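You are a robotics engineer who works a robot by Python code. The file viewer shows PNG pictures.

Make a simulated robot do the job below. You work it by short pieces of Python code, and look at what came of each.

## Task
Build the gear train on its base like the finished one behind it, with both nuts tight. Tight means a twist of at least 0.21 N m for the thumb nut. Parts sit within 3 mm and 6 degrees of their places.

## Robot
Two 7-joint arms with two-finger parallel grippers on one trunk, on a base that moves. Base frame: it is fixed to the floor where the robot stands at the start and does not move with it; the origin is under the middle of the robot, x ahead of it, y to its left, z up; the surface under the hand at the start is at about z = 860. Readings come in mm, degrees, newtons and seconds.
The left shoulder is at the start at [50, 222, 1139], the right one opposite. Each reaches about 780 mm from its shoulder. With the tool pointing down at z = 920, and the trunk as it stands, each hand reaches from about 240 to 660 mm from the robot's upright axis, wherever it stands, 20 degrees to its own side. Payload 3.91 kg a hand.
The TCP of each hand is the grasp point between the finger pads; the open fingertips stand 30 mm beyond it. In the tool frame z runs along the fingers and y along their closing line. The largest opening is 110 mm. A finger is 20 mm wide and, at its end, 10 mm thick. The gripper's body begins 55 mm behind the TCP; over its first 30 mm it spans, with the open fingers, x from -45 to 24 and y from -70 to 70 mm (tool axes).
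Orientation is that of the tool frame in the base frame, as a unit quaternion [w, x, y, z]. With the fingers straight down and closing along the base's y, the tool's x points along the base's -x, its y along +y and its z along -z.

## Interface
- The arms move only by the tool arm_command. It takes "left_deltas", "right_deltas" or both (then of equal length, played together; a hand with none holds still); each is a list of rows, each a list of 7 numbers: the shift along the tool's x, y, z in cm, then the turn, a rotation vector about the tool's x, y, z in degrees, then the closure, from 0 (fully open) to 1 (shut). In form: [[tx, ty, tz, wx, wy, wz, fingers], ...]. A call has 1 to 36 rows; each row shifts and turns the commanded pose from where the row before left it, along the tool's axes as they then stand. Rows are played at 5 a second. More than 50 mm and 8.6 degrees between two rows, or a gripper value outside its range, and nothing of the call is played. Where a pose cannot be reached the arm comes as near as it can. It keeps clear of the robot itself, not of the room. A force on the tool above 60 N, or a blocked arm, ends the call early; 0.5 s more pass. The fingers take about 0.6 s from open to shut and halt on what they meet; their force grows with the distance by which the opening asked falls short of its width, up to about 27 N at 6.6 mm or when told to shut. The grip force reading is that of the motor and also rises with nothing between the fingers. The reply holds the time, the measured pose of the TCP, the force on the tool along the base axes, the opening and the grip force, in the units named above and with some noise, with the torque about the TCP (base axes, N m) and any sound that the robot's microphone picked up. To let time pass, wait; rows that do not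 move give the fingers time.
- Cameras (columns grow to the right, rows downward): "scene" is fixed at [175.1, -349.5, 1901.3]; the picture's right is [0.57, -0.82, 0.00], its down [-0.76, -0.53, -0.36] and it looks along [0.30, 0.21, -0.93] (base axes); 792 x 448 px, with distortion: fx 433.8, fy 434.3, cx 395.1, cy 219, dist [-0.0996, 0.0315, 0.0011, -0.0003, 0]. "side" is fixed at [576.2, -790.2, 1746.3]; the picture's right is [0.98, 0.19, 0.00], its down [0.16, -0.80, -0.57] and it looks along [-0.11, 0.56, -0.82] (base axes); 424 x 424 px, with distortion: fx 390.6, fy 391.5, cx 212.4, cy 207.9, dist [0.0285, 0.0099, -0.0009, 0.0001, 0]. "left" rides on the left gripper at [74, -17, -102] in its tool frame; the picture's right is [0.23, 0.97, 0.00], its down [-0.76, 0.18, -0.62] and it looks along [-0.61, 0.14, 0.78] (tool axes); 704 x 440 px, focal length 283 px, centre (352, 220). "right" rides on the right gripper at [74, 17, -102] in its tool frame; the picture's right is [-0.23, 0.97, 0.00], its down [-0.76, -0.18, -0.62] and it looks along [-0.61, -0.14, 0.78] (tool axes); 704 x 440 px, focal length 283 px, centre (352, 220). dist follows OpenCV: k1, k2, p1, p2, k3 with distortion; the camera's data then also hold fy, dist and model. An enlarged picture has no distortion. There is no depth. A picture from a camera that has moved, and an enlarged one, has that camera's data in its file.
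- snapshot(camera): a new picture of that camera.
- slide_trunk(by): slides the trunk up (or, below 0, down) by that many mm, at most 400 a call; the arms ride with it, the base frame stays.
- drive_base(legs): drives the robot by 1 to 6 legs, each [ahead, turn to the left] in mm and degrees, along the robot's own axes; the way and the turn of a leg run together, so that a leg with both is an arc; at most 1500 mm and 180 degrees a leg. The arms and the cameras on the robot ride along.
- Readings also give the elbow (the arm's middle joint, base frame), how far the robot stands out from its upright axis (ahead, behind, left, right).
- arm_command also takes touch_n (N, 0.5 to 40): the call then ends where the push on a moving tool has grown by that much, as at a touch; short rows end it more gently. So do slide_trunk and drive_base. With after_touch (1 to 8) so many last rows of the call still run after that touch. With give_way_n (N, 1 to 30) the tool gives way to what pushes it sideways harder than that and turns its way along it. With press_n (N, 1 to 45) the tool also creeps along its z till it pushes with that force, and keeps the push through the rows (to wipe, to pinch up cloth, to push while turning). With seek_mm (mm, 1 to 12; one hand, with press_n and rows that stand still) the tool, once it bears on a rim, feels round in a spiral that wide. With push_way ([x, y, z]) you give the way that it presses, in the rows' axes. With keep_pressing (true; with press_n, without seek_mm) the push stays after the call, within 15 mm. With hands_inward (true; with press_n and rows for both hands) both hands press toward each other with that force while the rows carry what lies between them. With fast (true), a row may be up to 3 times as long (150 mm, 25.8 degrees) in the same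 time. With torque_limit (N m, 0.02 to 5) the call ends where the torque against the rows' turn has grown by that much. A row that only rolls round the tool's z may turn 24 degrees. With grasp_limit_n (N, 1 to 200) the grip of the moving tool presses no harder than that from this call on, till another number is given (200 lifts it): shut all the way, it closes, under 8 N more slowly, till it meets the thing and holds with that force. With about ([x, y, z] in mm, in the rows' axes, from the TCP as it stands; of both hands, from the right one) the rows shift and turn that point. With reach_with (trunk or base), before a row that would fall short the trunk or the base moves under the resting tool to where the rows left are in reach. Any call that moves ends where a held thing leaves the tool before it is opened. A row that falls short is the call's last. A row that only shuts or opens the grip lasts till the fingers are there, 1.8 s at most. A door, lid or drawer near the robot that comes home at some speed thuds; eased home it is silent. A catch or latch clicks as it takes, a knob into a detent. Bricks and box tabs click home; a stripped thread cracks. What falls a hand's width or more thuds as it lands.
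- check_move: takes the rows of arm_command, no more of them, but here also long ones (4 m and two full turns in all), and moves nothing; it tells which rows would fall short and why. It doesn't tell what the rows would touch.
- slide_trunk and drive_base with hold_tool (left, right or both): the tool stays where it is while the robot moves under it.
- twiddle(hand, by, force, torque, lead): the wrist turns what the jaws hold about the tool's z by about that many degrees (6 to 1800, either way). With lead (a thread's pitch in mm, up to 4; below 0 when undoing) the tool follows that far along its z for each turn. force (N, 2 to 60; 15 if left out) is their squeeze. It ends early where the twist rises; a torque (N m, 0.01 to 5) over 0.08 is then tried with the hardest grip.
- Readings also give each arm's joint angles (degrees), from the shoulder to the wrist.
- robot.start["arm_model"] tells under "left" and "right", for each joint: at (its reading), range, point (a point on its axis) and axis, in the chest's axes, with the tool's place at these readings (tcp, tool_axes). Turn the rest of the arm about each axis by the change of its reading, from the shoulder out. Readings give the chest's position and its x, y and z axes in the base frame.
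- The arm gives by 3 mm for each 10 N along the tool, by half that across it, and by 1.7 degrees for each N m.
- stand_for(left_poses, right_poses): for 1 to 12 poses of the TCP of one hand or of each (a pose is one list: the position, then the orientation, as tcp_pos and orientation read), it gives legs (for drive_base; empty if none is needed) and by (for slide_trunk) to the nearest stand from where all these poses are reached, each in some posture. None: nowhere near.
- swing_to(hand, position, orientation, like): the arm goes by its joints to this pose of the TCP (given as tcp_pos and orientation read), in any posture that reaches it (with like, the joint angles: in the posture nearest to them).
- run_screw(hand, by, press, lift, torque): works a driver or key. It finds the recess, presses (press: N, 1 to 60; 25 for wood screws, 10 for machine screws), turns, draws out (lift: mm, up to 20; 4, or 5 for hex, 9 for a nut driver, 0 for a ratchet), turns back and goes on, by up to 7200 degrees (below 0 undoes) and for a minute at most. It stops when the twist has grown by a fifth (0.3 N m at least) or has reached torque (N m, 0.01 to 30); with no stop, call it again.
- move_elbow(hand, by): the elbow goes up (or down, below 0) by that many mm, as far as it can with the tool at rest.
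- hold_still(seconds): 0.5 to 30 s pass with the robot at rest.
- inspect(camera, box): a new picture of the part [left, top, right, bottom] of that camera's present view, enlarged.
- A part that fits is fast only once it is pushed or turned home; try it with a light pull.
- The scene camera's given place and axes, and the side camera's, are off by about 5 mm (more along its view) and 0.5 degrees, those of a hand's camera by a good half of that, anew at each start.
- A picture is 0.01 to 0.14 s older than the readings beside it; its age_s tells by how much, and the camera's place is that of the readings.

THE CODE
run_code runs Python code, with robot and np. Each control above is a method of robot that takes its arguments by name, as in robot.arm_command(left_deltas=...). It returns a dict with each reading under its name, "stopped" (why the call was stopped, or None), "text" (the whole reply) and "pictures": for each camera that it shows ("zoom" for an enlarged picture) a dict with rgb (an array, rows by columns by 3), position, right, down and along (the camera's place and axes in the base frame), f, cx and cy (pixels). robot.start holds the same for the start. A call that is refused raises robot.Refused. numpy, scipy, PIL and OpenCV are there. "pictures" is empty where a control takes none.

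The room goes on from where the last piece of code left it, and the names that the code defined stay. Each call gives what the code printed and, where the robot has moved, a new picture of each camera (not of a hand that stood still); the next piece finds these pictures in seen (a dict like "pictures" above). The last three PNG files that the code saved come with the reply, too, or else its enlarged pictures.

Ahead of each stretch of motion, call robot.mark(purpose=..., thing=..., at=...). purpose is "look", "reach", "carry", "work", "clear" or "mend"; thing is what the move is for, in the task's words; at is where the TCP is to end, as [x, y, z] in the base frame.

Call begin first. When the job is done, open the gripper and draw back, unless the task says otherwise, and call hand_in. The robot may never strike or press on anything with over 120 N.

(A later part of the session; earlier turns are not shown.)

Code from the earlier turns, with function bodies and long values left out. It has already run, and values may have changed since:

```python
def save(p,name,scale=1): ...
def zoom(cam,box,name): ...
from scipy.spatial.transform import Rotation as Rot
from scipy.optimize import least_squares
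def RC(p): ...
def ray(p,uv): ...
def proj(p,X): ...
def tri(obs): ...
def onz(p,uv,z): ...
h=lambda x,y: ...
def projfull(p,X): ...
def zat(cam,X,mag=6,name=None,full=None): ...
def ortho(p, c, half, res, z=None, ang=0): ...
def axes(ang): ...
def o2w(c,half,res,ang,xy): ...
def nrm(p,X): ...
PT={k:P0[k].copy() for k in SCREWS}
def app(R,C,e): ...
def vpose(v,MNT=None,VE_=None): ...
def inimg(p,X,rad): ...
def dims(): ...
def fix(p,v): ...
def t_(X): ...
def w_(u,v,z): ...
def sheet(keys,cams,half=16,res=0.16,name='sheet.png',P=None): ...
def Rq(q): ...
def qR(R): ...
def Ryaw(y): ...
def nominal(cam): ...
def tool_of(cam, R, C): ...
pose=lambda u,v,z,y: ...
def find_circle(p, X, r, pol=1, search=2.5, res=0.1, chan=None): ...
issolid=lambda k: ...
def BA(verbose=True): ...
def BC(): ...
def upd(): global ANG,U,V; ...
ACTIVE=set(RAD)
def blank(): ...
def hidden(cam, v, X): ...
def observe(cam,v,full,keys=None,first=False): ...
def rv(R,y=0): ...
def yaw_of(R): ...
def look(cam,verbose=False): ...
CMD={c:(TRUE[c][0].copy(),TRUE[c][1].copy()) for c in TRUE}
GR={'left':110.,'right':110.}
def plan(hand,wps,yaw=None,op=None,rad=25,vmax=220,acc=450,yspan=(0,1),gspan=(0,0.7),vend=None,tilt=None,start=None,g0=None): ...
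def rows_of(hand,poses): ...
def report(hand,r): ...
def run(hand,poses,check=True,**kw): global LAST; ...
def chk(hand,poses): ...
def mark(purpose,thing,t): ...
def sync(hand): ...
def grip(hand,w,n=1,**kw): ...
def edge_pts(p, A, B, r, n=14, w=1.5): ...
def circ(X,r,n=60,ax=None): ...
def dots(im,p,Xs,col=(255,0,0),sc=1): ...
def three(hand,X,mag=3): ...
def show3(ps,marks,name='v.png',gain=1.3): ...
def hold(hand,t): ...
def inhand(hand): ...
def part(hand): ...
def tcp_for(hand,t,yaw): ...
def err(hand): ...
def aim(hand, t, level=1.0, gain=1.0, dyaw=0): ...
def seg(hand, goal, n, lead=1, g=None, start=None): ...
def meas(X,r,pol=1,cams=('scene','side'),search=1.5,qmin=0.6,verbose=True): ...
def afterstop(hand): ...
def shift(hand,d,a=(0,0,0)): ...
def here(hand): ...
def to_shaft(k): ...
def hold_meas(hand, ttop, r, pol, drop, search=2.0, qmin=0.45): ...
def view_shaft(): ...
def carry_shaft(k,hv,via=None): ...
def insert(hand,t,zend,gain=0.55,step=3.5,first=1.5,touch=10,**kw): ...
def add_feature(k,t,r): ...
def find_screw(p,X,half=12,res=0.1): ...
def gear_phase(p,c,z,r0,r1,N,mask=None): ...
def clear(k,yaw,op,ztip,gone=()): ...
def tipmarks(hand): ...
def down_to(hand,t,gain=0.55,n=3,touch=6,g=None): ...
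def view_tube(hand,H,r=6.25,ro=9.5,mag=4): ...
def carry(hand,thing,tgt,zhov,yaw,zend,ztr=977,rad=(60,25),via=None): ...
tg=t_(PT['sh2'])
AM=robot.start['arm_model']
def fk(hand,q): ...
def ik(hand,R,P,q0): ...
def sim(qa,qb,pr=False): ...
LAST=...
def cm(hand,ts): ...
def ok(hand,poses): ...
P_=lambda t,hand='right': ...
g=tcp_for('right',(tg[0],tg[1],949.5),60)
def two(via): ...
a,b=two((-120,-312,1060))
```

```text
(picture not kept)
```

```python
def fwd(via): return plan('right',[via,(g[0]-20,-130,1012),(g[0],g[1],1012),g],yaw=60,rad=[40,60,25],vend=(10,35))
for z in(1030,1010,990,970):
    print('z',z)
    for u in(-120,-100,-80,-50):
        print(u,[(v,int(ok('right',fwd((u,v,z))))) for v in(-330,-312,-290,-260,-220)])
blank()
```

```text
z 1030
-120 [(-330, 0), (-312, 0), (-290, 0), (-260, 0), (-220, 0)]
-100 [(-330, 0), (-312, 0), (-290, 0), (-260, 0), (-220, 0)]
-80 [(-330, 0), (-312, 0), (-290, 0), (-260, 0), (-220, 0)]
-50 [(-330, 0), (-312, 0), (-290, 0), (-260, 0), (-220, 0)]
z 1010
-120 [(-330, 0), (-312, 0), (-290, 0), (-260, 0), (-220, 0)]
-100 [(-330, 0), (-312, 0), (-290, 0), (-260, 0), (-220, 0)]
-80 [(-330, 0), (-312, 0), (-290, 0), (-260, 0), (-220, 0)]
-50 [(-330, 0), (-312, 0), (-290, 0), (-260, 0), (-220, 0)]
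z 990
-120 [(-330, 0), (-312, 0), (-290, 0), (-260, 0), (-220, 0)]
-100 [(-330, 0), (-312, 0), (-290, 0), (-260, 0), (-220, 0)]
-80 [(-330, 0), (-312, 0), (-290, 0), (-260, 0), (-220, 0)]
-50 [(-330, 0), (-312, 0), (-290, 0), (-260, 0), (-220, 0)]
z 970
-120 [(-330, 0), (-312, 0), (-290, 0), (-260, 0), (-220, 0)]
-100 [(-330, 0), (-312, 0), (-290, 0), (-260, 0), (-220, 0)]
-80 [(-330, 0), (-312, 0), (-290, 0), (-260, 0), (-220, 0)]
-50 [(-330, 0), (-312, 0), (-290, 0), (-260, 0), (-220, 0)]
at 59 s; pictures: scene, side, blank.png
```

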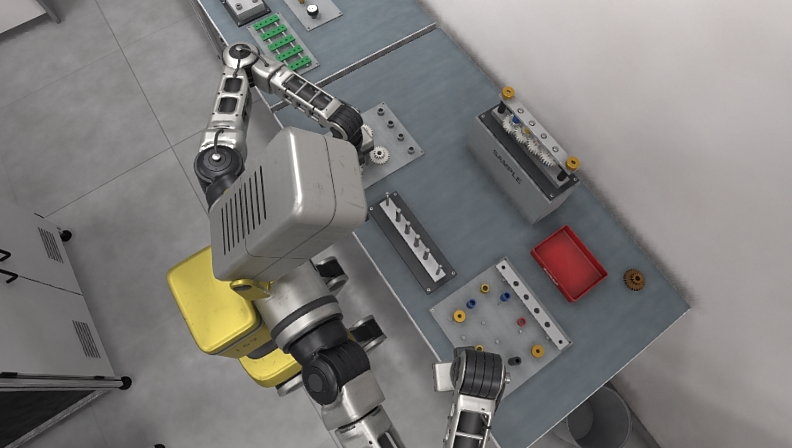

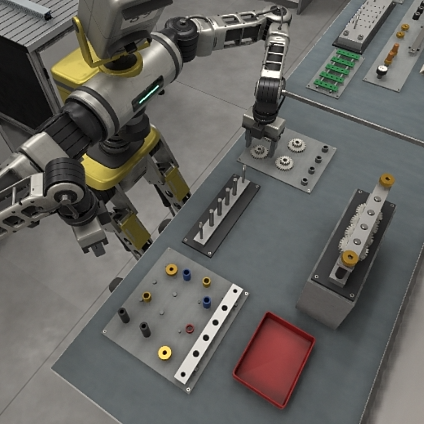

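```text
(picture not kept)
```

```python
qn=np.array(LAST['right_joint angles'])
cands=[]
for G in[(0,20,1040),(0,-100,1040),(-10,-200,1045),(-40,-250,1050),(-70,-280,1055)]:
    for like in([106,19,-89,108,106,-91,29],[85,30,-65,115,95,-110,20],[125,30,-105,115,115,-80,20]):
        q,e=ik('right',Ryaw(60),w_(*G),np.array(like,float));print(G,q,round(e,3),sim(qn,q));cands.append((G,q))
sim(qn,cands[0][1],True)
for z in(1060,1070,1085,1100):
    print(z,[(uv,int(ok('right',fwd(uv+(z,))))) for uv in[(-100,-312),(-80,-312),(-50,-312),(0,-312),(-90,-280),(-60,-260),(-20,-230),(-100,-250),(-70,-200)]])
blank()
```

```text
(0, 20, 1040) [106.    19.22 -88.96 108.76 106.33 -91.08  29.37] 0.0 [  51. 1021.  406.   43.]
(0, 20, 1040) [  87.1    15.73  -69.35  108.77   93.85 -109.7    32.72] 0.0 [ 72. 999. 411.  37.]
(0, 20, 1040) [ 120.8    17.58 -104.31  108.76  116.92  -77.52   23.98] 0.0 [  51. 1032.  448.   49.]
(0, -100, 1040) [105.88  43.08 -88.8  121.01 106.18 -94.28  18.18] 0.001 [  29. 1028.  272.   29.]
(0, -100, 1040) [  83.68   38.93  -63.69  121.     97.52 -111.63   21.9 ] 0.0 [  44. 1014.  274.   24.]
(0, -100, 1040) [ 123.44   41.08 -108.57  121.01  113.6   -81.52   13.58] 0.0 [  41. 1034.  314.   34.]
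(-10, -200, 1045) [106.68  63.27 -88.08 125.5  106.03 -99.2    3.18] 0.001 [  19. 1034.  178.   17.]
(-10, -200, 1045) [  81.35   59.6   -58.77  125.49  100.62 -111.79    6.27] 0.001 [  25. 1029.  172.   14.]
(-10, -200, 1045) [ 126.5    61.73 -110.81  125.5   110.36  -90.15    0.21] 0.001 [  36. 1036.  209.   20.]
(-40, -250, 1050) [ 108.1    75.7   -86.53  129.92  107.23 -103.02   -4.13] 0.002 [  16. 1043.  116.    9.]
(-40, -250, 1050) [  82.16   73.44  -57.85  129.92  104.65 -110.14   -2.01] 0.001 [  13. 1042.  108.    8.]
(-40, -250, 1050) [ 128.09   75.03 -108.45  129.92  109.17  -98.06   -5.79] 0.001 [  25. 1043.  134.   11.]
(-70, -280, 1055) [ 109.84   84.84  -84.87  133.46  108.97 -106.53   -8.99] 0.002 [  12. 1053.   70.    4.]
(-70, -280, 1055) [  85.64   84.08  -59.63  133.46  108.24 -108.91   -8.16] 0.002 [   9. 1053.   65.    4.]
(-70, -280, 1055) [ 128.51   84.71 -104.26  133.46  109.49 -104.88   -9.59] 0.002 [  15. 1053.   77.    5.]
[-118.67 -313.79 1060.02] [-313.89 -483.67 1121.44] 0
[-111.55 -312.36 1047.97] [-321.6  -480.01 1092.68] 8
[ -98.9  -301.89 1035.41] [-317.35 -473.4  1060.6 ] 17
[ -81.   -281.47 1025.44] [-300.43 -463.67 1029.57] 25
[ -59.84 -251.1  1020.84] [-271.59 -450.8  1003.98] 33
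[ -38.81 -211.93 1023.11] [-233.07 -434.88  987.81] 39
[ -21.83 -166.26 1031.62] [-188.32 -416.11  984.05] 42
[ -11.93 -117.47 1043.52] [-141.62 -394.84  994.43] 43
[  -9.91  -69.81 1054.42] [ -97.54 -371.5  1019.13] 40
[ -13.46  -27.95 1059.91] [ -60.43 -346.6  1056.9 ] 34
[ -17.34    3.46 1057.64] [ -33.96 -320.65 1105.19] 25
[ -14.79   20.38 1049.  ] [ -20.79 -294.17 1160.54] 13
[   0.   20. 1040.] [ -22.35 -267.64 1218.99] 0
1060 [((-100, -312), 0), ((-80, -312), 0), ((-50, -312), 0), ((0, -312), 0), ((-90, -280), 0), ((-60, -260), 0), ((-20, -230), 0), ((-100, -250), 0), ((-70, -200), 0)]
1070 [((-100, -312), 0), ((-80, -312), 0), ((-50, -312), 0), ((0, -312), 0), ((-90, -280), 0), ((-60, -260), 0), ((-20, -230), 0), ((-100, -250), 0), ((-70, -200), 0)]
1085 [((-100, -312), 0), ((-80, -312), 0), ((-50, -312), 0), ((0, -312), 0), ((-90, -280), 0), ((-60, -260), 0), ((-20, -230), 0), ((-100, -250), 0), ((-70, -200), 0)]
1100 [((-100, -312), 0), ((-80, -312), 0), ((-50, -312), 0), ((0, -312), 0), ((-90, -280), 0), ((-60, -260), 0), ((-20, -230), 0), ((-100, -250), 0), ((-70, -200), 0)]
at 59 s; pictures: scene, side, blank.png
```

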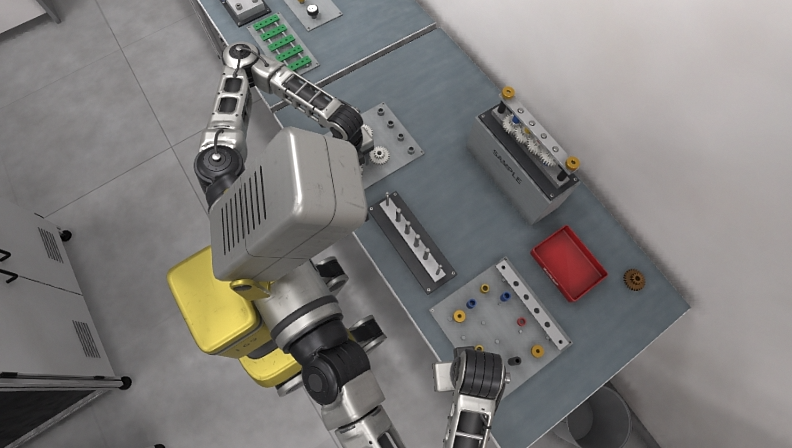

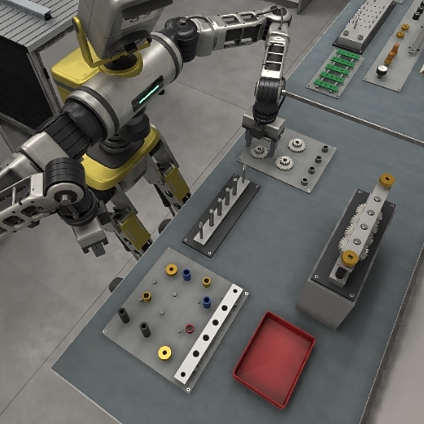

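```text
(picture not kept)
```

```python
for G,q in cands[3:]:
    try:
        mark('mend','red spacer',G)
        r=robot.swing_to(hand='right',position=[float(x) for x in w_(*G)],orientation=qR(Ryaw(60)),like=[float(x) for x in q]);LAST=r
        CMD['right']=(Ryaw(60),w_(*G));print('ok',G);report('right',r);look('right');err('right');t=view_tube('right',10);break
    except robot.Refused as e: print(G,'refused',e)
```

```text
(0, -100, 1040) refused it found no way there; nothing moved
(0, -100, 1040) refused it found no way there; nothing moved
(0, -100, 1040) refused it found no way there; nothing moved
(-10, -200, 1045) refused it found no way there; nothing moved
(-10, -200, 1045) refused it found no way there; nothing moved
(-10, -200, 1045) refused it found no way there; nothing moved
(-40, -250, 1050) refused it found no way there; nothing moved
(-40, -250, 1050) refused it found no way there; nothing moved
(-40, -250, 1050) refused it found no way there; nothing moved
(-70, -280, 1055) refused it found no way there; nothing moved
(-70, -280, 1055) refused it found no way there; nothing moved
(-70, -280, 1055) refused it found no way there; nothing moved
at 59 s; pictures: scene, side
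```

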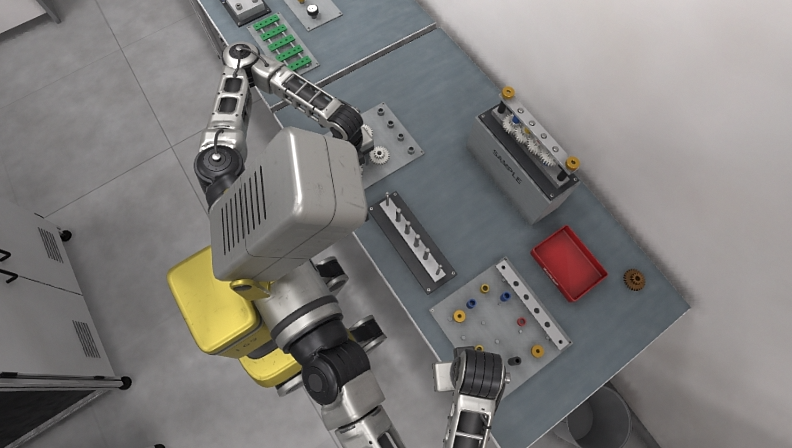

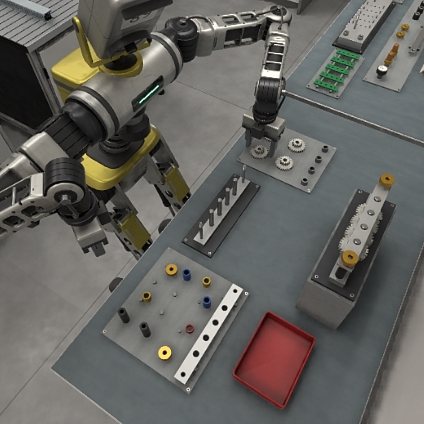

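```python
def track(hand,q,poses,sub=3):
    lo,hi=np.array(AM[hand]['range']).T;q=np.array(q,float);R0,P0_,_=fk(hand,q);out=[]
    for R1,P1_,_g in poses:
        n=max(1,int(np.linalg.norm(P1_-P0_)/8));rr=Rot.from_matrix(R1@R0.T).as_rotvec()
        for f in np.linspace(0,1,n+1)[1:]:
            R,P=Rot.from_rotvec(rr*f).as_matrix()@R0,P0_+(P1_-P0_)*f
            for it in range(2):
                def e(q): Rk,Pk,_=fk(hand,q);return np.r_[P-Pk,5*Rot.from_matrix(R@Rk.T).as_rotvec(degrees=True)]
                e0=e(q);J=-np.array([(e(q+.01*d)-e0)/.01 for d in np.eye(7)]).T;dq=np.linalg.pinv(J)@e0
                bad=((q+dq)<lo)|((q+dq)>hi)
                if bad.any():J[:,bad]=0;dq=np.linalg.solve(J.T@J+1e-3*np.eye(7),J.T@e0)
                q=np.clip(q+dq,lo,hi)
        R0,P0_=R1,P1_;out.append(q.copy())
    return np.array(out)
print('replay',track('right',[-48.2,128.2,65.4,122.8,115.9,-85.2,3.6],[P_((-120,-312,1060,60))])[-1],qn)
print('replay',track('right',[-49.2,119.5,25.5,104.5,103.4,-59.7,-26.0],[P_((57,-338,1009,55)),P_((30,-180,1009,58)),P_((14,-70,1009,60))]))
for S in[(-120,-312,1000),(-100,-300,990),(-90,-290,980),(-100,-280,980),(-100,-300,960)]:
    q=track('right',qn,[P_(S+(60,))])[-1];E=fk('right',q)[2];print(S,q,t_(E))
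    for dz in(40,80):
        lo,hi=np.array(AM['right']['range']).T
        def f(x):
            Rk,Pk,Ek=fk('right',x);return np.r_[Pk-w_(*S),5*Rot.from_matrix(Rk@Ryaw(60).T).as_rotvec(degrees=True),.1*(Ek[2]-E[2]+dz)]
        x=least_squares(f,np.clip(q,lo+.1,hi-.1),bounds=(lo,hi)).x
        print('    ',dz,x,t_(fk('right',x)[2]),'->',track('right',x,[P_((-20,-150,1012,60)),P_((0,20,1012,60))])[-1])
```

```text
replay [ -50.86   82.19   83.06  138.62  111.83 -114.38  -14.56] [ -46.5   82.    78.9  138.3  111.3 -115.   -15. ]
replay [[-32.67 118.1   28.26 104.37 111.22 -77.38 -29.  ]
 [-38.64 136.88  39.17 118.58 118.02 -66.31  -5.41]
 [-58.03 146.91  66.36 117.43 111.9  -74.27  15.24]]
(-120, -312, 1000) [ -52.72   76.26   70.98  143.02   99.06 -107.07  -18.36] [-338.25 -479.61 1102.49]
     40 [ -27.54   72.3    49.67  143.02   97.17 -115.    -17.16] [-324.17 -474.29 1066.  ] -> [-66.   147.    78.72 120.97 107.94 -75.25  24.26]
     80 [ -27.52   72.16   49.62  143.05   97.06 -115.    -17.23] [-324.45 -474.1  1065.35] -> [-66.   146.86  78.72 121.06 107.92 -75.22  24.23]
(-100, -300, 990) [ -55.01   82.1    68.    141.28   97.15 -101.48  -15.45] [-314.77 -483.55 1120.3 ]
     40 [ -19.03   76.74   35.84  141.28   94.79 -109.93  -14.54] [-303.76 -478.66 1080.3 ] -> [-66.   146.94  78.72 121.01 107.93 -75.24  24.25]
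     80 [  -9.18   72.48   28.29  141.3    93.33 -115.    -14.18] [-295.96 -473.01 1056.98] -> [-66.   146.89  78.72 121.04 107.93 -75.23  24.24]
(-90, -290, 980) [-56.84  85.67  65.98 140.75  95.54 -97.56 -13.17] [-299.7  -484.49 1130.22]
     40 [ -11.39   79.46   24.08  140.75   93.06 -105.88  -12.53] [-291.82 -480.48 1090.22] -> [-66.   146.85  78.72 121.07 107.92 -75.22  24.23]
     80 [   0.2    71.49   16.22  140.75   90.43 -114.55  -12.25] [-280.95 -470.47 1050.22] -> [  78.26   14.4   -65.83  110.22   86.1  -113.65   32.11]
(-100, -280, 980) [-56.68  85.61  66.2  143.55  96.18 -97.54 -10.37] [-299.95 -484.48 1130.13]
     40 [ -11.39   79.43   24.25  143.55   93.97 -105.83   -9.62] [-291.87 -480.47 1090.13] -> [-66.   146.8   78.72 121.1  107.91 -75.21  24.21]
     80 [   0.21   71.48   16.17  143.56   91.67 -114.49   -9.17] [-280.94 -470.45 1050.13] -> [  78.26   14.4   -65.83  110.22   86.1  -113.65   32.11]
(-100, -300, 960) [-58.34  80.9   63.41 141.99  90.79 -96.67 -16.39] [-320.93 -482.86 1116.3 ]
     40 [ -27.8    75.53   36.6   141.99   88.29 -104.95  -16.46] [-315.63 -477.36 1076.3 ] -> [-66.   146.89  78.72 121.04 107.93 -75.23  24.24]
     80 [ -13.65   68.32   26.39  142.     85.54 -113.57  -16.95] [-307.03 -466.11 1036.3 ] -> [-66.   146.97  78.72 120.98 107.94 -75.25  24.26]
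at 59 s; pictures: none, as the robot has not moved
```

```python
for S in[(-85,-285,975),(-78,-285,975),(-70,-285,975),(-70,-300,970),(-60,-310,975),(-85,-265,975)]:
    q=track('right',qn,[P_(S+(60,))])[-1];E=fk('right',q)[2];print(S,q,t_(E));x=q.copy()
    for dz in range(10,131,10):
        def f(x):
            Rk,Pk,Ek=fk('right',x);return np.r_[Pk-w_(*S),5*Rot.from_matrix(Rk@Ryaw(60).T).as_rotvec(degrees=True),.1*(Ek[2]-E[2]+dz)]
        x=least_squares(f,np.clip(x,lo+.1,hi-.1),bounds=(lo,hi)).x
        if dz in(50,80,130):print('    ',dz,x,t_(fk('right',x)[2]),'->',track('right',x,[P_((-20,-150,1012,60)),P_((0,20,1012,60))])[-1])
```

```text
(-85, -285, 975) [-57.77  87.54  65.05 140.38  94.76 -95.64 -12.02] [-291.58 -484.53 1135.08]
     50 [  -2.14   78.72   13.73  140.38   91.58 -106.01  -11.43] [-283.13 -479.26 1085.08] -> [  85.95   17.13  -73.7   110.22   91.58 -105.51   32.29]
     80 [   3.28   72.57   11.02  140.38   89.55 -112.48  -11.37] [-275.98 -471.61 1055.08] -> [  78.26   14.4   -65.83  110.22   86.1  -113.65   32.11]
     130 [   4.51   70.04   10.83  140.41   88.62 -115.    -11.49] [-273.14 -467.56 1043.1 ] -> [  78.26   14.4   -65.83  110.22   86.1  -113.64   32.11]
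(-78, -285, 975) [-58.08  88.97  64.89 139.02  94.79 -94.87 -12.14] [-285.27 -484.35 1138.91]
     50 [   3.8    79.48    7.32  139.03   91.45 -105.23  -11.57] [-277.31 -479.59 1088.91] -> [  78.26   14.4   -65.83  110.22   86.1  -113.64   32.11]
     80 [   7.05   73.26    6.77  139.03   89.33 -111.67  -11.53] [-270.52 -472.24 1058.91] -> [  78.26   14.4   -65.84  110.22   86.1  -113.64   32.11]
     130 [   8.07   69.93    7.14  139.05   88.09 -115.    -11.67] [-266.78 -467.   1043.33] -> [  78.26   14.4   -65.83  110.22   86.1  -113.64   32.11]
(-70, -285, 975) [-58.44  90.58  64.73 137.46  94.84 -94.03 -12.33] [-278.15 -483.94 1143.13]
     50 [-66.    90.45  72.33 137.49  94.79 -94.1  -12.38] [-278.58 -483.97 1142.52] -> [-65.95 146.96  78.67 121.   107.96 -75.2   24.24]
     80 [-66.    90.39  72.33 137.51  94.77 -94.1  -12.42] [-278.87 -483.99 1142.39] -> [-65.95 146.96  78.67 121.   107.96 -75.2   24.24]
     130 [-66.    90.29  72.34 137.54  94.75 -94.1  -12.48] [-279.35 -484.03 1142.18] -> [-65.95 146.96  78.67 121.   107.97 -75.2   24.24]
(-70, -300, 970) [-58.49  87.73  64.11 136.19  93.22 -94.73 -16.13] [-290.73 -484.51 1135.16]
     50 [  -2.73   78.82   13.03  136.19   89.51 -105.1   -15.88] [-283.62 -479.3  1085.16] -> [  78.26   14.4   -65.83  110.22   86.1  -113.64   32.11]
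     80 [   2.5    72.67   10.73  136.2    87.11 -111.55  -16.08] [-277.13 -471.72 1055.16] -> [  78.25   14.39  -65.82  110.22   86.09 -113.66   32.11]
     130 [   4.23   69.26   10.58  136.22   85.67 -115.    -16.38] [-273.31 -466.17 1039.1 ] -> [  78.25   14.4   -65.83  110.22   86.1  -113.65   32.11]
(-60, -310, 975) [-58.12  88.27  64.62 133.17  93.77 -95.35 -18.64] [-288.38 -484.46 1136.86]
     50 [   0.56   79.08   10.88  133.17   89.71 -105.77  -18.32] [-280.39 -479.43 1086.86] -> [  78.26   14.4   -65.84  110.22   86.1  -113.64   32.11]
     80 [   5.14   72.86    9.42  133.17   87.09 -112.26  -18.51] [-273.25 -471.91 1056.86] -> [  78.27   14.4   -65.85  110.22   86.11 -113.63   32.11]
     130 [   6.33   70.12    9.55  133.2    85.83 -115.    -18.76] [-270.03 -467.57 1043.99] -> [  78.26   14.4   -65.84  110.22   86.1  -113.64   32.11]
(-85, -265, 975) [-58.43  91.77  65.   142.    95.74 -93.3   -6.74] [-272.89 -483.48 1146.46]
     50 [-66.    91.57  72.66 142.03  95.64 -93.55  -6.79] [-273.29 -483.54 1145.  ] -> [-66.   146.97  78.72 120.99 107.94 -75.24  24.26]
     80 [-66.    91.5   72.66 142.05  95.62 -93.55  -6.83] [-273.62 -483.57 1144.85] -> [-66.   146.97  78.72 120.99 107.94 -75.24  24.26]
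     130 [-66.    91.38  72.67 142.08  95.59 -93.55  -6.91] [-274.17 -483.62 1144.6 ] -> [-66.   146.97  78.72 120.99 107.94 -75.24  24.26]
at 59 s; pictures: none, as the robot has not moved
```

```python
S=(-80,-297,975);ps=plan('right',[S],yaw=60);assert ok('right',ps)
mark('mend','red spacer',S);r=run('right',ps)
if r['right_joint angles'][1]<89:
    r=robot.move_elbow(hand='right',by=-90);LAST=r;report('right',r);print(t_(r['right_elbow']))
g=tcp_for('right',(tg[0],tg[1],949.5),60)
ps=plan('right',[(-40,-190,1012),(g[0],g[1],1012),g],yaw=60,rad=[60,25],vend=(10,35));chk('right',ps)
blank()
```

```text
t=60.1 right read [ -78.78 -296.32  974.42] yaw 60.32 tilt [0. 0.] | cmd [ -80. -297.  975.] | F [-0.22  0.02 -0.3 ] T [-0.02 -0.02 -0.02] w 17.7 grip 26.5 stop None q [-55.6, 86.5, 62.8, 137.8, 93.8, -96.2, -15.7]
   > right joints allow a turn about the tool's z of: [180.0, -150.0]
t=62.1 right read [ -78.99 -296.62  974.62] yaw 60.32 tilt [0. 0.] | cmd [ -80. -297.  975.] | F [ 0.07 -0.19  0.3 ] T [-0.02 -0.02 -0.02] w 17.7 grip 26.6 stop None q [1.9, 70.1, 13.7, 137.8, 87.4, -115.0, -15.6]
[-277.06 -468.41 1046.22]
12 rows: every row is in reach
at 62 s; pictures: scene, right, side, blank.png
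```

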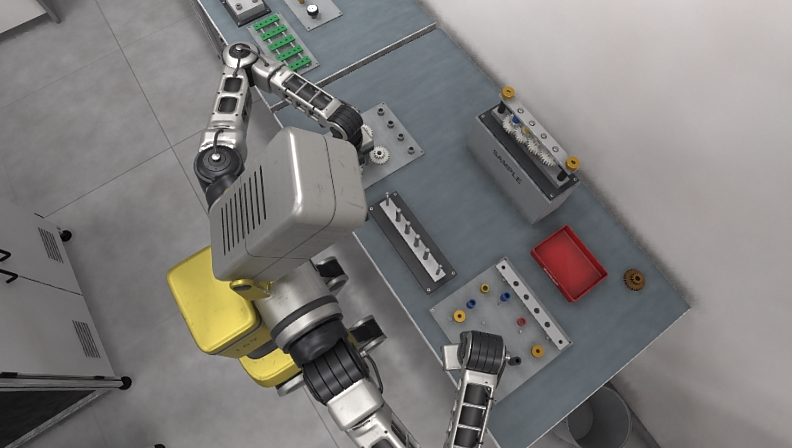

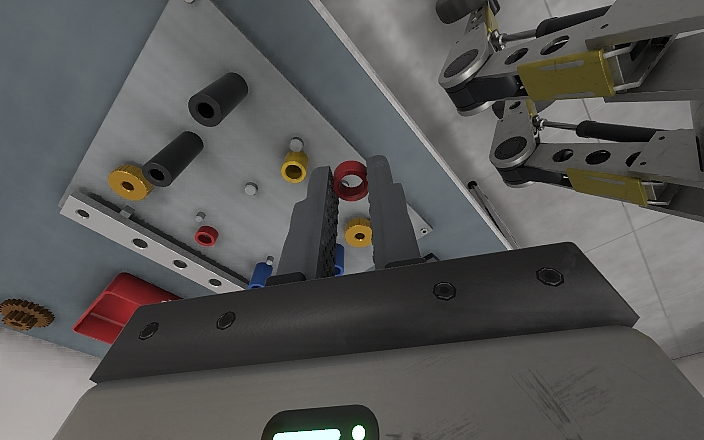

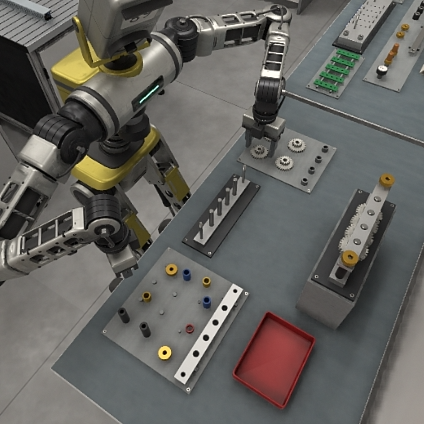

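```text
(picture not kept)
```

```python
qn=np.array(LAST['right_joint angles'])
seq=ps+[P_((0,20,914,60)),P_((0,20,1010,60)),P_((75,-201,1010,60)),P_((75,-201,900,60)),P_((75,-201,1010,60)),P_((0,-20,1010,60)),P_((0,-20,918,60))]
Q=track('right',qn,seq);E=np.array([t_(fk('right',q)[2]) for q in Q]);print(np.c_[Q,E][::1].round(0))
assert E[:len(ps),2].min()>1020
mark('carry','red spacer',g-[0,0,67.5]);r=run('right',ps);look('right');err('right');t=view_tube('right',10);print(tg,t_(r['right_elbow']))
```

```text
[[   7.   72.    8.  138.   89. -113.  -12. -270. -471. 1055.]
 [  28.   72.  -13.  138.   92. -113.   -5. -237. -468. 1063.]
 [  51.   65.  -34.  137.   94. -114.    4. -186. -453. 1069.]
 [  64.   57.  -46.  135.   95. -115.   13. -137. -429. 1075.]
 [  71.   48.  -54.  131.   94. -115.   20.  -96. -397. 1080.]
 [  73.   38.  -58.  128.   93. -115.   26.  -63. -359. 1080.]
 [  75.   29.  -61.  122.   90. -115.   29.  -38. -319. 1081.]
 [  77.   21.  -64.  116.   88. -114.   31.  -21. -280. 1084.]
 [  78.   17.  -66.  112.   86. -114.   32.  -13. -256. 1085.]
 [  77.   15.  -67.  111.   84. -112.   32.  -13. -249. 1079.]
 [  76.   15.  -68.  111.   83. -111.   31.  -14. -249. 1075.]
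 [  75.   16.  -69.  111.   82. -111.   31.  -15. -250. 1072.]
 [  69.   18.  -75.  111.   73. -104.   28.  -27. -260. 1038.]
 [  78.   14.  -66.  110.   86. -113.   32.  -11. -245. 1087.]
 [  74.   50.  -57.  108.   86. -112.   -6. -100. -404. 1093.]
 [  62.   52.  -63.  108.   75.  -99.   -9. -121. -410. 1052.]
 [  74.   50.  -57.  108.   86. -112.   -6. -100. -404. 1093.]
 [  77.   22.  -64.  115.   87. -114.   30.  -22. -283. 1084.]
 [  67.   25.  -73.  116.   74. -105.   26.  -41. -297. 1037.]]
t=65.0 right read [  0.78  21.08 981.02] yaw 60.32 tilt [0.34 0.14] | cmd [  0.06  20.16 981.46] | F [-0.19 -0.07  0.4 ] T [-0.01 -0.03 -0.03] w 17.7 grip 26.8 stop None q [88.1, 19.0, -82.1, 111.2, 91.1, -97.1, 31.3]
   > right joints allow a turn about the tool's z of: [140.0, -200.0]
right29 2  seen tcp [ -0.02  20.05 981.02] yaw 60.11 tilt [0.35 0.24] | read [  0.79  21.06 981.05] VE [-0.6   0.26 -1.   -0.02 -0.01  0.02]
   seen-cmd [-0.1  -0.09 -0.48] [0.35 0.24 0.1 ] chest [169.9, -31.2, 1140.7]
   part at [ -0.15  19.92 949.1 ] lean [ 0.2  -0.45]
[  0.09  19.86 945.35] [ -11.76 -265.69 1131.75]
at 65 s; pictures: scene, right, side, v.png
```

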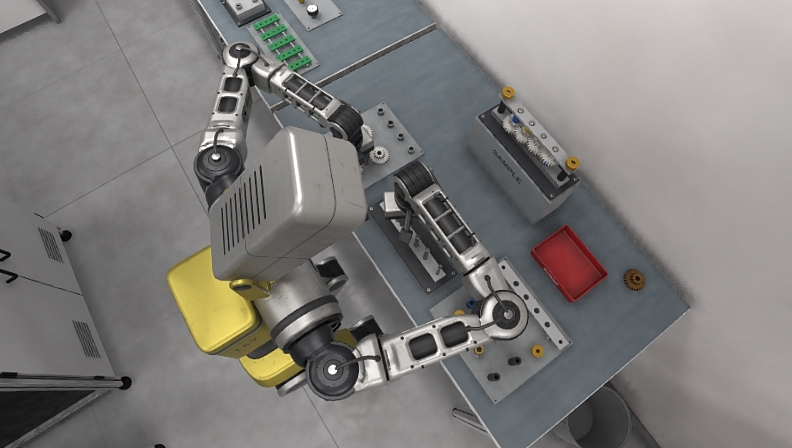

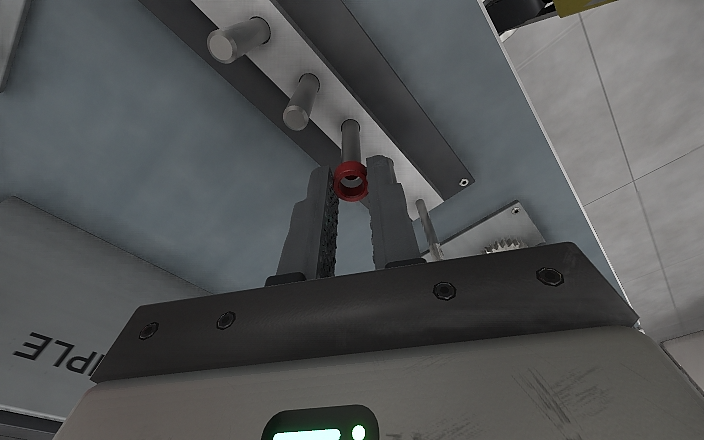

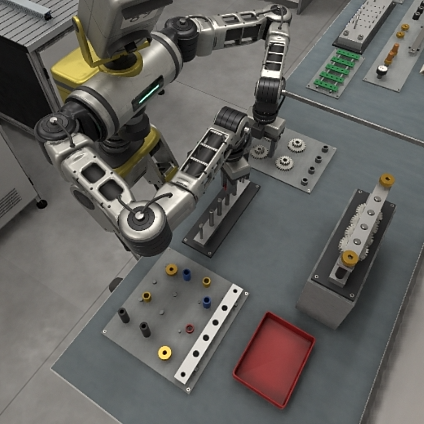

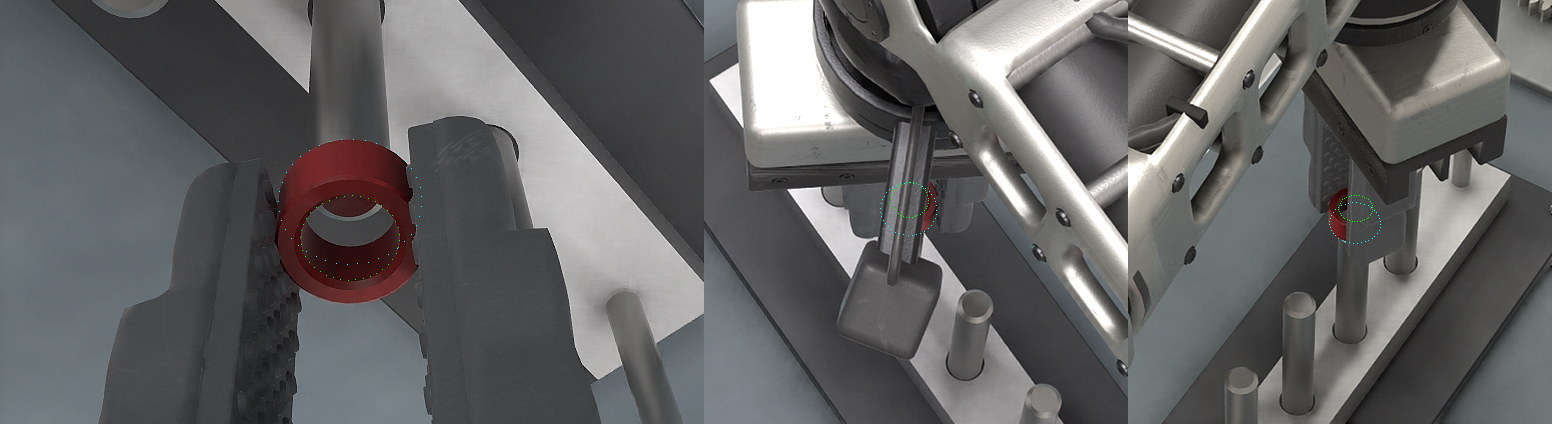

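```python
_run=run
def run(hand,poses,**kw):
    if len(poses)>1:
        t=robot.check_move(**{hand+'_deltas':rows_of(hand,poses)})['text'];assert 'every row is in reach' in t,t
    return _run(hand,poses,**kw)
ACTIVE.discard('sh2')
t=insert('right',(0.05,19.8),881.3,step=5,touch=8);t=view_tube('right',10)
```

```text
part at [ -0.15  19.92 949.1 ] lean [ 0.2  -0.45]
t=68.4 right read [ -0.94  20.83 914.25] yaw 60.32 tilt [-0.25 -0.06] | cmd [  0.15  20.16 913.7 ] | F [-0.19  0.78  0.6 ] T [ 0.   -0.01 -0.02] w 17.7 grip 26.9 stop None q [81.4, 19.2, -88.3, 110.9, 82.0, -92.0, 30.7]
   > right joints allow a turn about the tool's z of: [140.0, -200.0]
right30 3  seen tcp [ -0.13  19.87 913.96] yaw 60.16 tilt [-0.21 -0.03] | read [ -0.97  20.81 914.23] VE [ 0.36 -0.81 -0.52  0.04  0.04 -0.02]
   seen-cmd [-0.25 -0.26  0.29] [0.06 0.08 0.16] chest [169.8, -31.3, 1140.7]
   part at [ -0.14  19.42 882.07] lean [-0.08  0.11]
   part at [ -0.14  19.42 882.07] lean [-0.08  0.11]
at 68 s; pictures: scene, right, side, v.png
```

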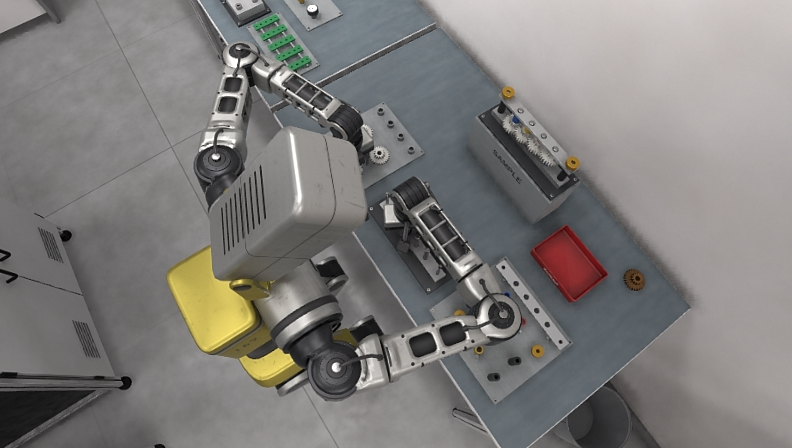

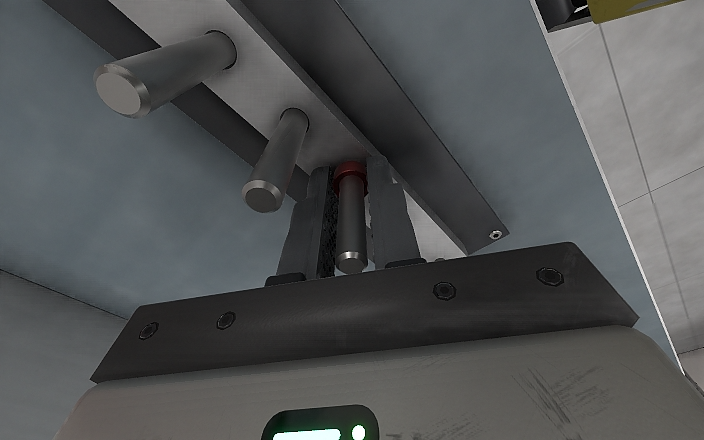

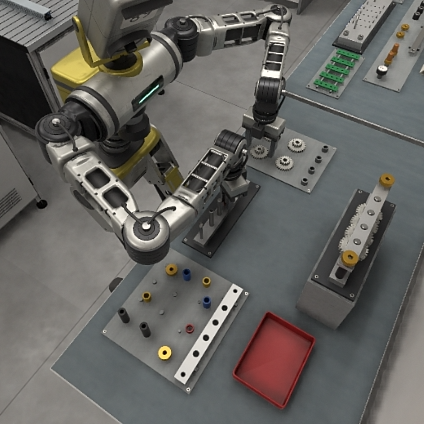

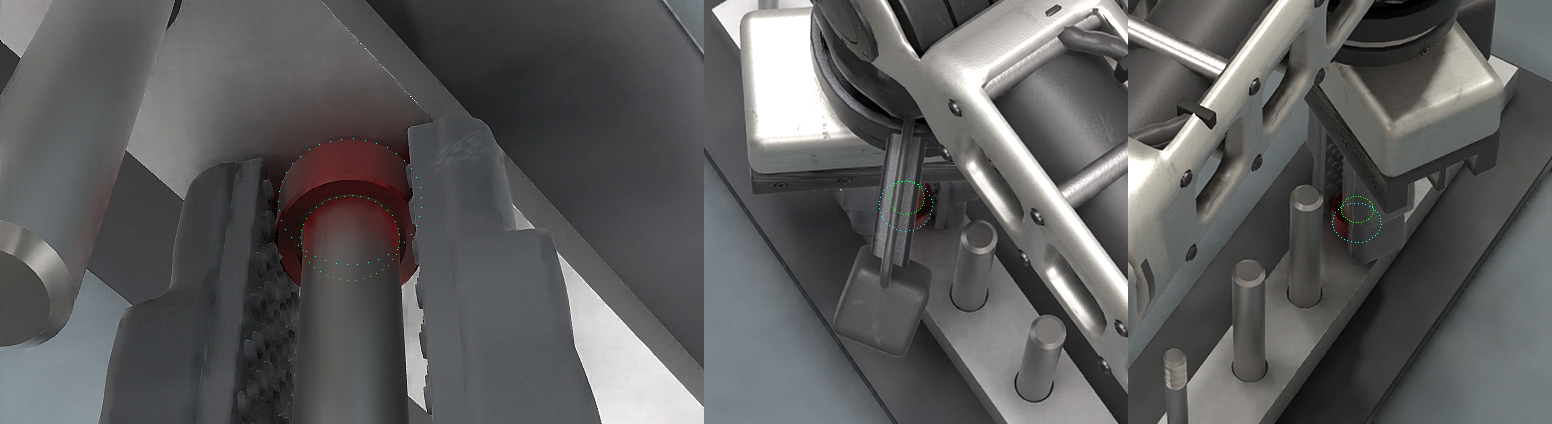

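```python
def release_to(hand,prev,thing,k,z,yaw,op,op_rel,zt=1012,rad=(30,55),zgoal=None):
    s=t_(PT[k]);c=here(hand)
    ps=plan(hand,[(c[0],c[1],zt),(s[0],s[1],zt),(s[0],s[1],z)],yaw=yaw,op=op,g0=op_rel,rad=list(rad),yspan=(zt-c[2]-rad[0]+2,-50),gspan=(zt-c[2]-rad[0]+2,-60),vend=(15,45))
    assert ok(hand,ps)
    mark('clear',prev,c);grip(hand,op_rel)
    mark('reach',thing,(s[0],s[1],zgoal or z));r=run(hand,ps);assert not r['stopped'];look(hand);return err(hand)
def take(hand,k,H,r,wr):
    s=t_(PT[k]);ACTIVE.discard(k);rr=grip(hand,0);assert wr[0]<rr[hand+'_gripper_width']<wr[1];look(hand);hold_meas(hand,s,r,1,H-0.8)
e=release_to('right','red spacer','yellow spacer','yelA',899,60,30,30)
assert np.abs(e).max()<2.2
take('right','yelA',20,6.25,(16,20))
add_feature('sh2b',(0,19.8,945.4),4.5)
tg=t_(PT['sh3']);carry('right','yellow spacer',tg,949.5,60,882);t=view_tube('right',20);print(tg)
```

```text
t=68.9 right read [ -0.94  20.71 914.23] yaw 60.33 tilt [-0.25 -0.06] | cmd [  0.11  20.13 913.67] | F [0.42 0.59 0.3 ] T [ 0.03 -0.01  0.03] w 30.6 grip 0.2 stop None q [81.4, 19.2, -88.3, 110.9, 82.0, -92.0, 30.7]
   > left_mean force: [-0.16, 0.15, 0.26]
   > right_mean force: [0.24, 0.08, 0.39]
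   > right joints allow a turn about the tool's z of: [140.0, -200.0]
t=72.3 right read [  73.22 -200.13  899.33] yaw 60.43 tilt [0. 0.] | cmd [  74.65 -201.14  899.  ] | F [0.08 0.35 0.2 ] T [ 0.   -0.04  0.01] w 30.6 grip 0.1 stop None q [76.7, 54.5, -83.0, 108.1, 81.5, -88.8, -7.5]
   > right joints allow a turn about the tool's z of: [180.0, -160.0]
right31 7  seen tcp [  74.   -201.16  899.51] yaw 60.13 tilt [0.01 0.07] | read [  73.25 -200.16  899.31] VE [-0.55 -0.12 -0.3   0.06 -0.06 -0.05]
   seen-cmd [-0.68  0.01  0.53] [0.01 0.07 0.13] chest [169.9, -31.3, 1140.6]
t=72.9 right read [  73.25 -200.16  899.21] yaw 60.44 tilt [-0.09 -0.07] | cmd [  74.67 -201.17  898.98] | F [-0.41  0.81 -0.4 ] T [ 0.02 -0.02 -0.02] w 17.4 grip 27.3 stop None q [76.7, 54.5, -83.0, 108.1, 81.5, -88.7, -7.5]
   > left_mean force: [0.29, 0.4, 0.0]
   > right_mean force: [-0.19, -0.27, 0.29]
   > right joints allow a turn about the tool's z of: [180.0, -160.0]
right32 6  seen tcp [  73.95 -201.11  899.41] yaw 60.14 tilt [0.02 0.07] | read [  73.27 -200.19  899.19] VE [-0.6  -0.09 -0.27  0.05 -0.05 -0.04]
   top seen [  74.19 -200.95  883.36] r 6.22 q 0.93
   in hand [-0.26 -0.15 35.25]
   feature sh2b [ -0.02  19.71 945.3 ]
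t=75.6 right read [ -0.44 -18.19 983.29] yaw 60.44 tilt [0. 0.] | cmd [ -0.15 -19.76 984.75] | F [-0.24 -1.05 -0.5 ] T [-0.03  0.02 -0.02] w 17.4 grip 27.4 stop None q [88.0, 26.6, -81.0, 116.3, 92.0, -98.1, 28.9]
   > right joints allow a turn about the tool's z of: [140.0, -200.0]
right33 4  seen tcp [ -0.84 -19.62 983.75] yaw 60.13 tilt [-0.    0.09] | read [ -0.46 -18.23 983.24] VE [ 0.05 -1.11 -0.11  0.1   0.   -0.07]
   seen-cmd [-0.68  0.18 -0.95] [-0.    0.09  0.12] chest [169.1, -30.6, 1140.2]
   part at [ -0.66 -19.48 948.51] lean [ 0.08 -0.01]
[  0.11 -19.61 945.29]
at 76 s; pictures: scene, right, side, v.png
```

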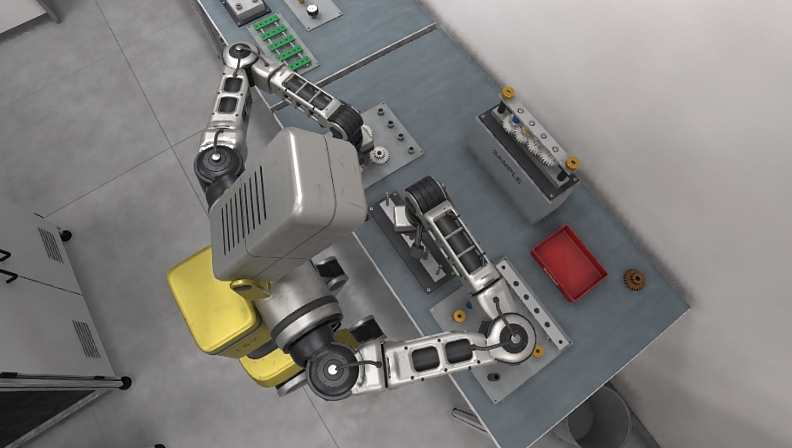

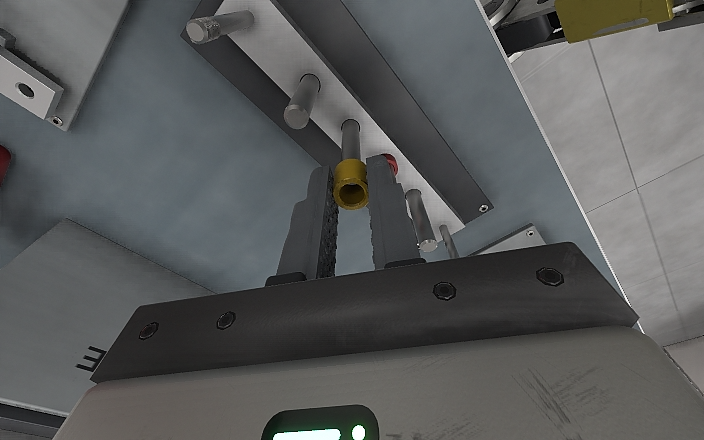

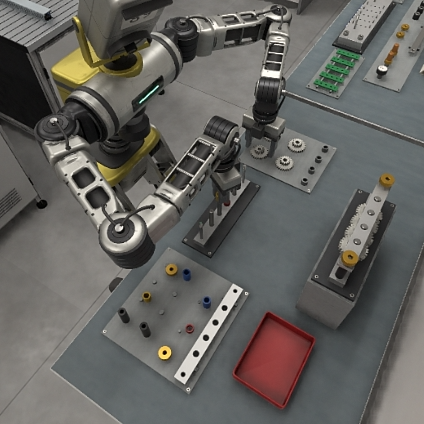

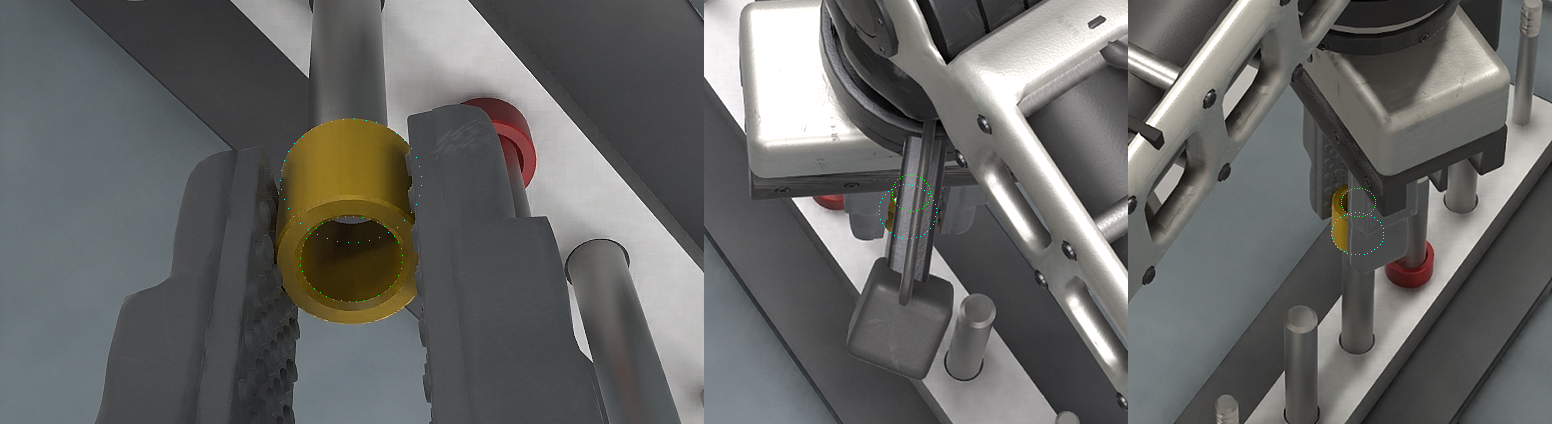

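```python
ACTIVE.discard('sh3')
t=insert('right',(0.05,-19.7),881.3,step=5,touch=8);blank()
gone=['redA','yelA']
for k,zt in[('blueA',872),('blueB',872),('blueB',882)]:
    print(k,[(y,clear(k,y,30,zt,gone)) for y in range(0,106,15)])
```

```text
part at [ -0.66 -19.48 948.51] lean [ 0.08 -0.01]
t=79.1 right read [ -0.81 -19.01 916.24] yaw 60.44 tilt [-0.09 -0.07] | cmd [  0.21 -19.92 917.49] | F [ 0.62 -0.51 -0.4 ] T [-0.03 -0.   -0.03] w 17.4 grip 26.4 stop None q [80.9, 27.2, -86.9, 116.2, 82.3, -92.6, 27.8]
   > right joints allow a turn about the tool's z of: [150.0, -200.0]
right34 2  seen tcp [ -0.14 -19.68 917.6 ] yaw 60.08 tilt [-0.    0.14] | read [ -0.81 -19.04 916.21] VE [-0.56 -0.81 -0.42  0.03 -0.02 -0.  ]
   seen-cmd [-0.35  0.28  0.14] [-0.    0.19  0.07] chest [169.0, -30.6, 1140.2]
   part at [ -0.01 -19.57 882.38] lean [ 0.13 -0.  ]
blueA [(0, 16.4), (15, 18.3), (30, 13.9), (45, 9.1), (60, 3.0), (75, -0.6), (90, 0.5), (105, 1.1)]
blueB [(0, 12.9), (15, 11.7), (30, 6.7), (45, 3.2), (60, 1.3), (75, 1.1), (90, 2.9), (105, 1.3)]
blueB [(0, 59.1), (15, 53.5), (30, 49.8), (45, 48.4), (60, 49.6), (75, 49.5), (90, 48.4), (105, 49.9)]
at 79 s; pictures: scene, right, side, blank.png
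```

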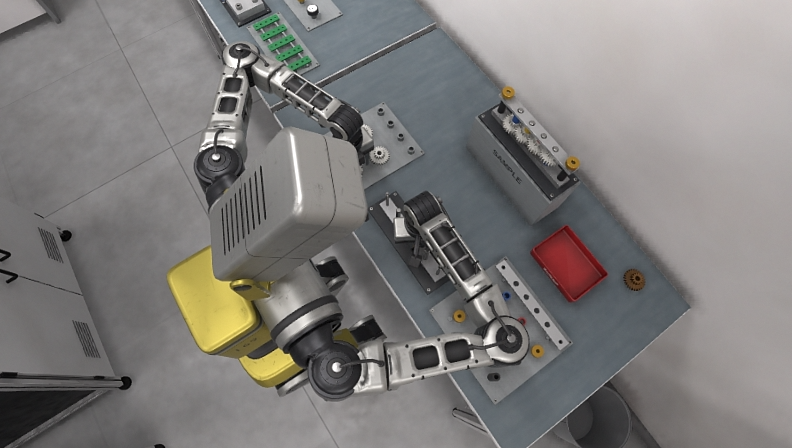

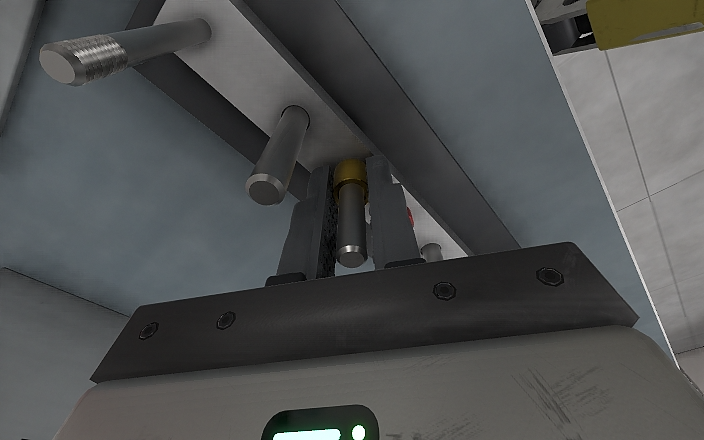

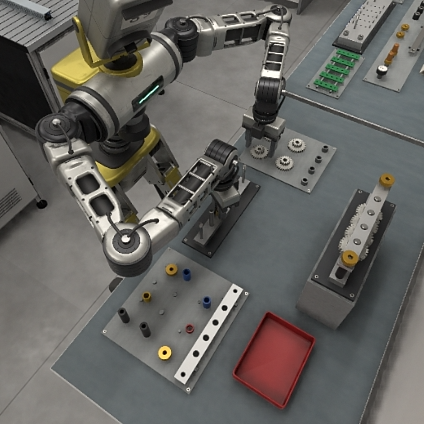

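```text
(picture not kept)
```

```python
shift('right',(-0.4,0.1,0))
e=release_to('right','yellow spacer','blue spacer','blueA',903,40,30,30)
assert np.abs(e).max()<2.2
take('right','blueA',30,6.25,(16,20))
add_feature('sh3b',(0,-19.8,945.4),4.5)
tg=t_(PT['sh4']);carry('right','blue spacer',tg,949.5,60,882,rad=(45,25));t=view_tube('right',30);print(tg)
```

```text
t=79.6 right read [ -0.68 -19.1  916.11] yaw 60.44 tilt [0. 0.] | cmd [ -0.19 -19.86 917.46] | F [ 0.29 -0.21 -0.5 ] T [-0.03 -0.03 -0.02] w 30.4 grip 0.1 stop None q [80.9, 27.2, -86.9, 116.2, 82.3, -92.6, 27.8]
   > left_mean force: [-0.33, 0.14, 0.12]
   > right_mean force: [-0.11, 0.07, -0.16]
   > right joints allow a turn about the tool's z of: [150.0, -200.0]
t=82.9 right read [  24.88 -209.14  902.21] yaw 40.41 tilt [-0.04 -0.16] | cmd [  24.99 -211.83  903.  ] | F [-0.46 -0.49 -0.4 ] T [ 0.02 -0.   -0.01] w 30.4 grip 0.0 stop None q [75.8, 62.2, -83.1, 120.0, 81.3, -88.3, 16.7]
   > right joints allow a turn about the tool's z of: [150.0, -190.0]
right35 4  seen tcp [  25.51 -210.48  902.85] yaw 40.22 tilt [ 0.01 -0.16] | read [  24.9  -209.11  902.26] VE [ 0.63  0.96 -0.13 -0.04  0.05  0.04]
   seen-cmd [ 0.51  1.32 -0.2 ] [ 0.01 -0.16  0.22] chest [169.3, -32.3, 1140.6]
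t=83.4 right read [  24.9  -209.11  902.06] yaw 40.41 tilt [-0.04 -0.16] | cmd [  25.   -211.79  903.05] | F [ 0.57 -0.1   0.4 ] T [-0.   -0.02 -0.04] w 17.6 grip 26.7 stop None q [75.8, 62.2, -83.1, 120.0, 81.3, -88.3, 16.7]
   > left_mean force: [0.17, -0.06, -0.16]
   > right_mean force: [-0.03, 0.21, 0.19]
   > right joints allow a turn about the tool's z of: [150.0, -190.0]
right36 3  seen tcp [  25.52 -210.51  902.54] yaw 40.22 tilt [-0.01 -0.16] | read [  24.91 -209.07  902.09] VE [ 0.62  0.79 -0.1  -0.02  0.03  0.03]
   top seen [  24.83 -211.39  893.32] r 6.25 q 0.83
   in hand [ 1.16 -0.21 38.42]
   feature sh3b [  0.06 -19.82 945.32]
t=85.9 right read [  0.83 -56.64 986.19] yaw 60.34 tilt [-0.07  0.09] | cmd [  0.35 -58.19 987.92] | F [-0.49 -0.4  -0.3 ] T [-0.02 -0.03 -0.01] w 17.6 grip 26.6 stop None q [87.0, 34.2, -79.3, 119.9, 92.4, -99.1, 24.8]
   > right joints allow a turn about the tool's z of: [150.0, -190.0]
right37 4  seen tcp [  1.18 -58.17 986.76] yaw 60.20 tilt [-0.02  0.04] | read [  0.81 -56.66 986.16] VE [ 0.32 -1.23 -0.42  0.07 -0.02  0.07]
   seen-cmd [ 0.85  0.04 -1.12] [-0.02  0.04  0.2 ] chest [169.3, -32.4, 1141.1]
   part at [  0.73 -59.31 948.36] lean [0.1  0.12]
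[ -0.05 -59.3  945.28]
at 86 s; pictures: scene, right, side, v.png
```

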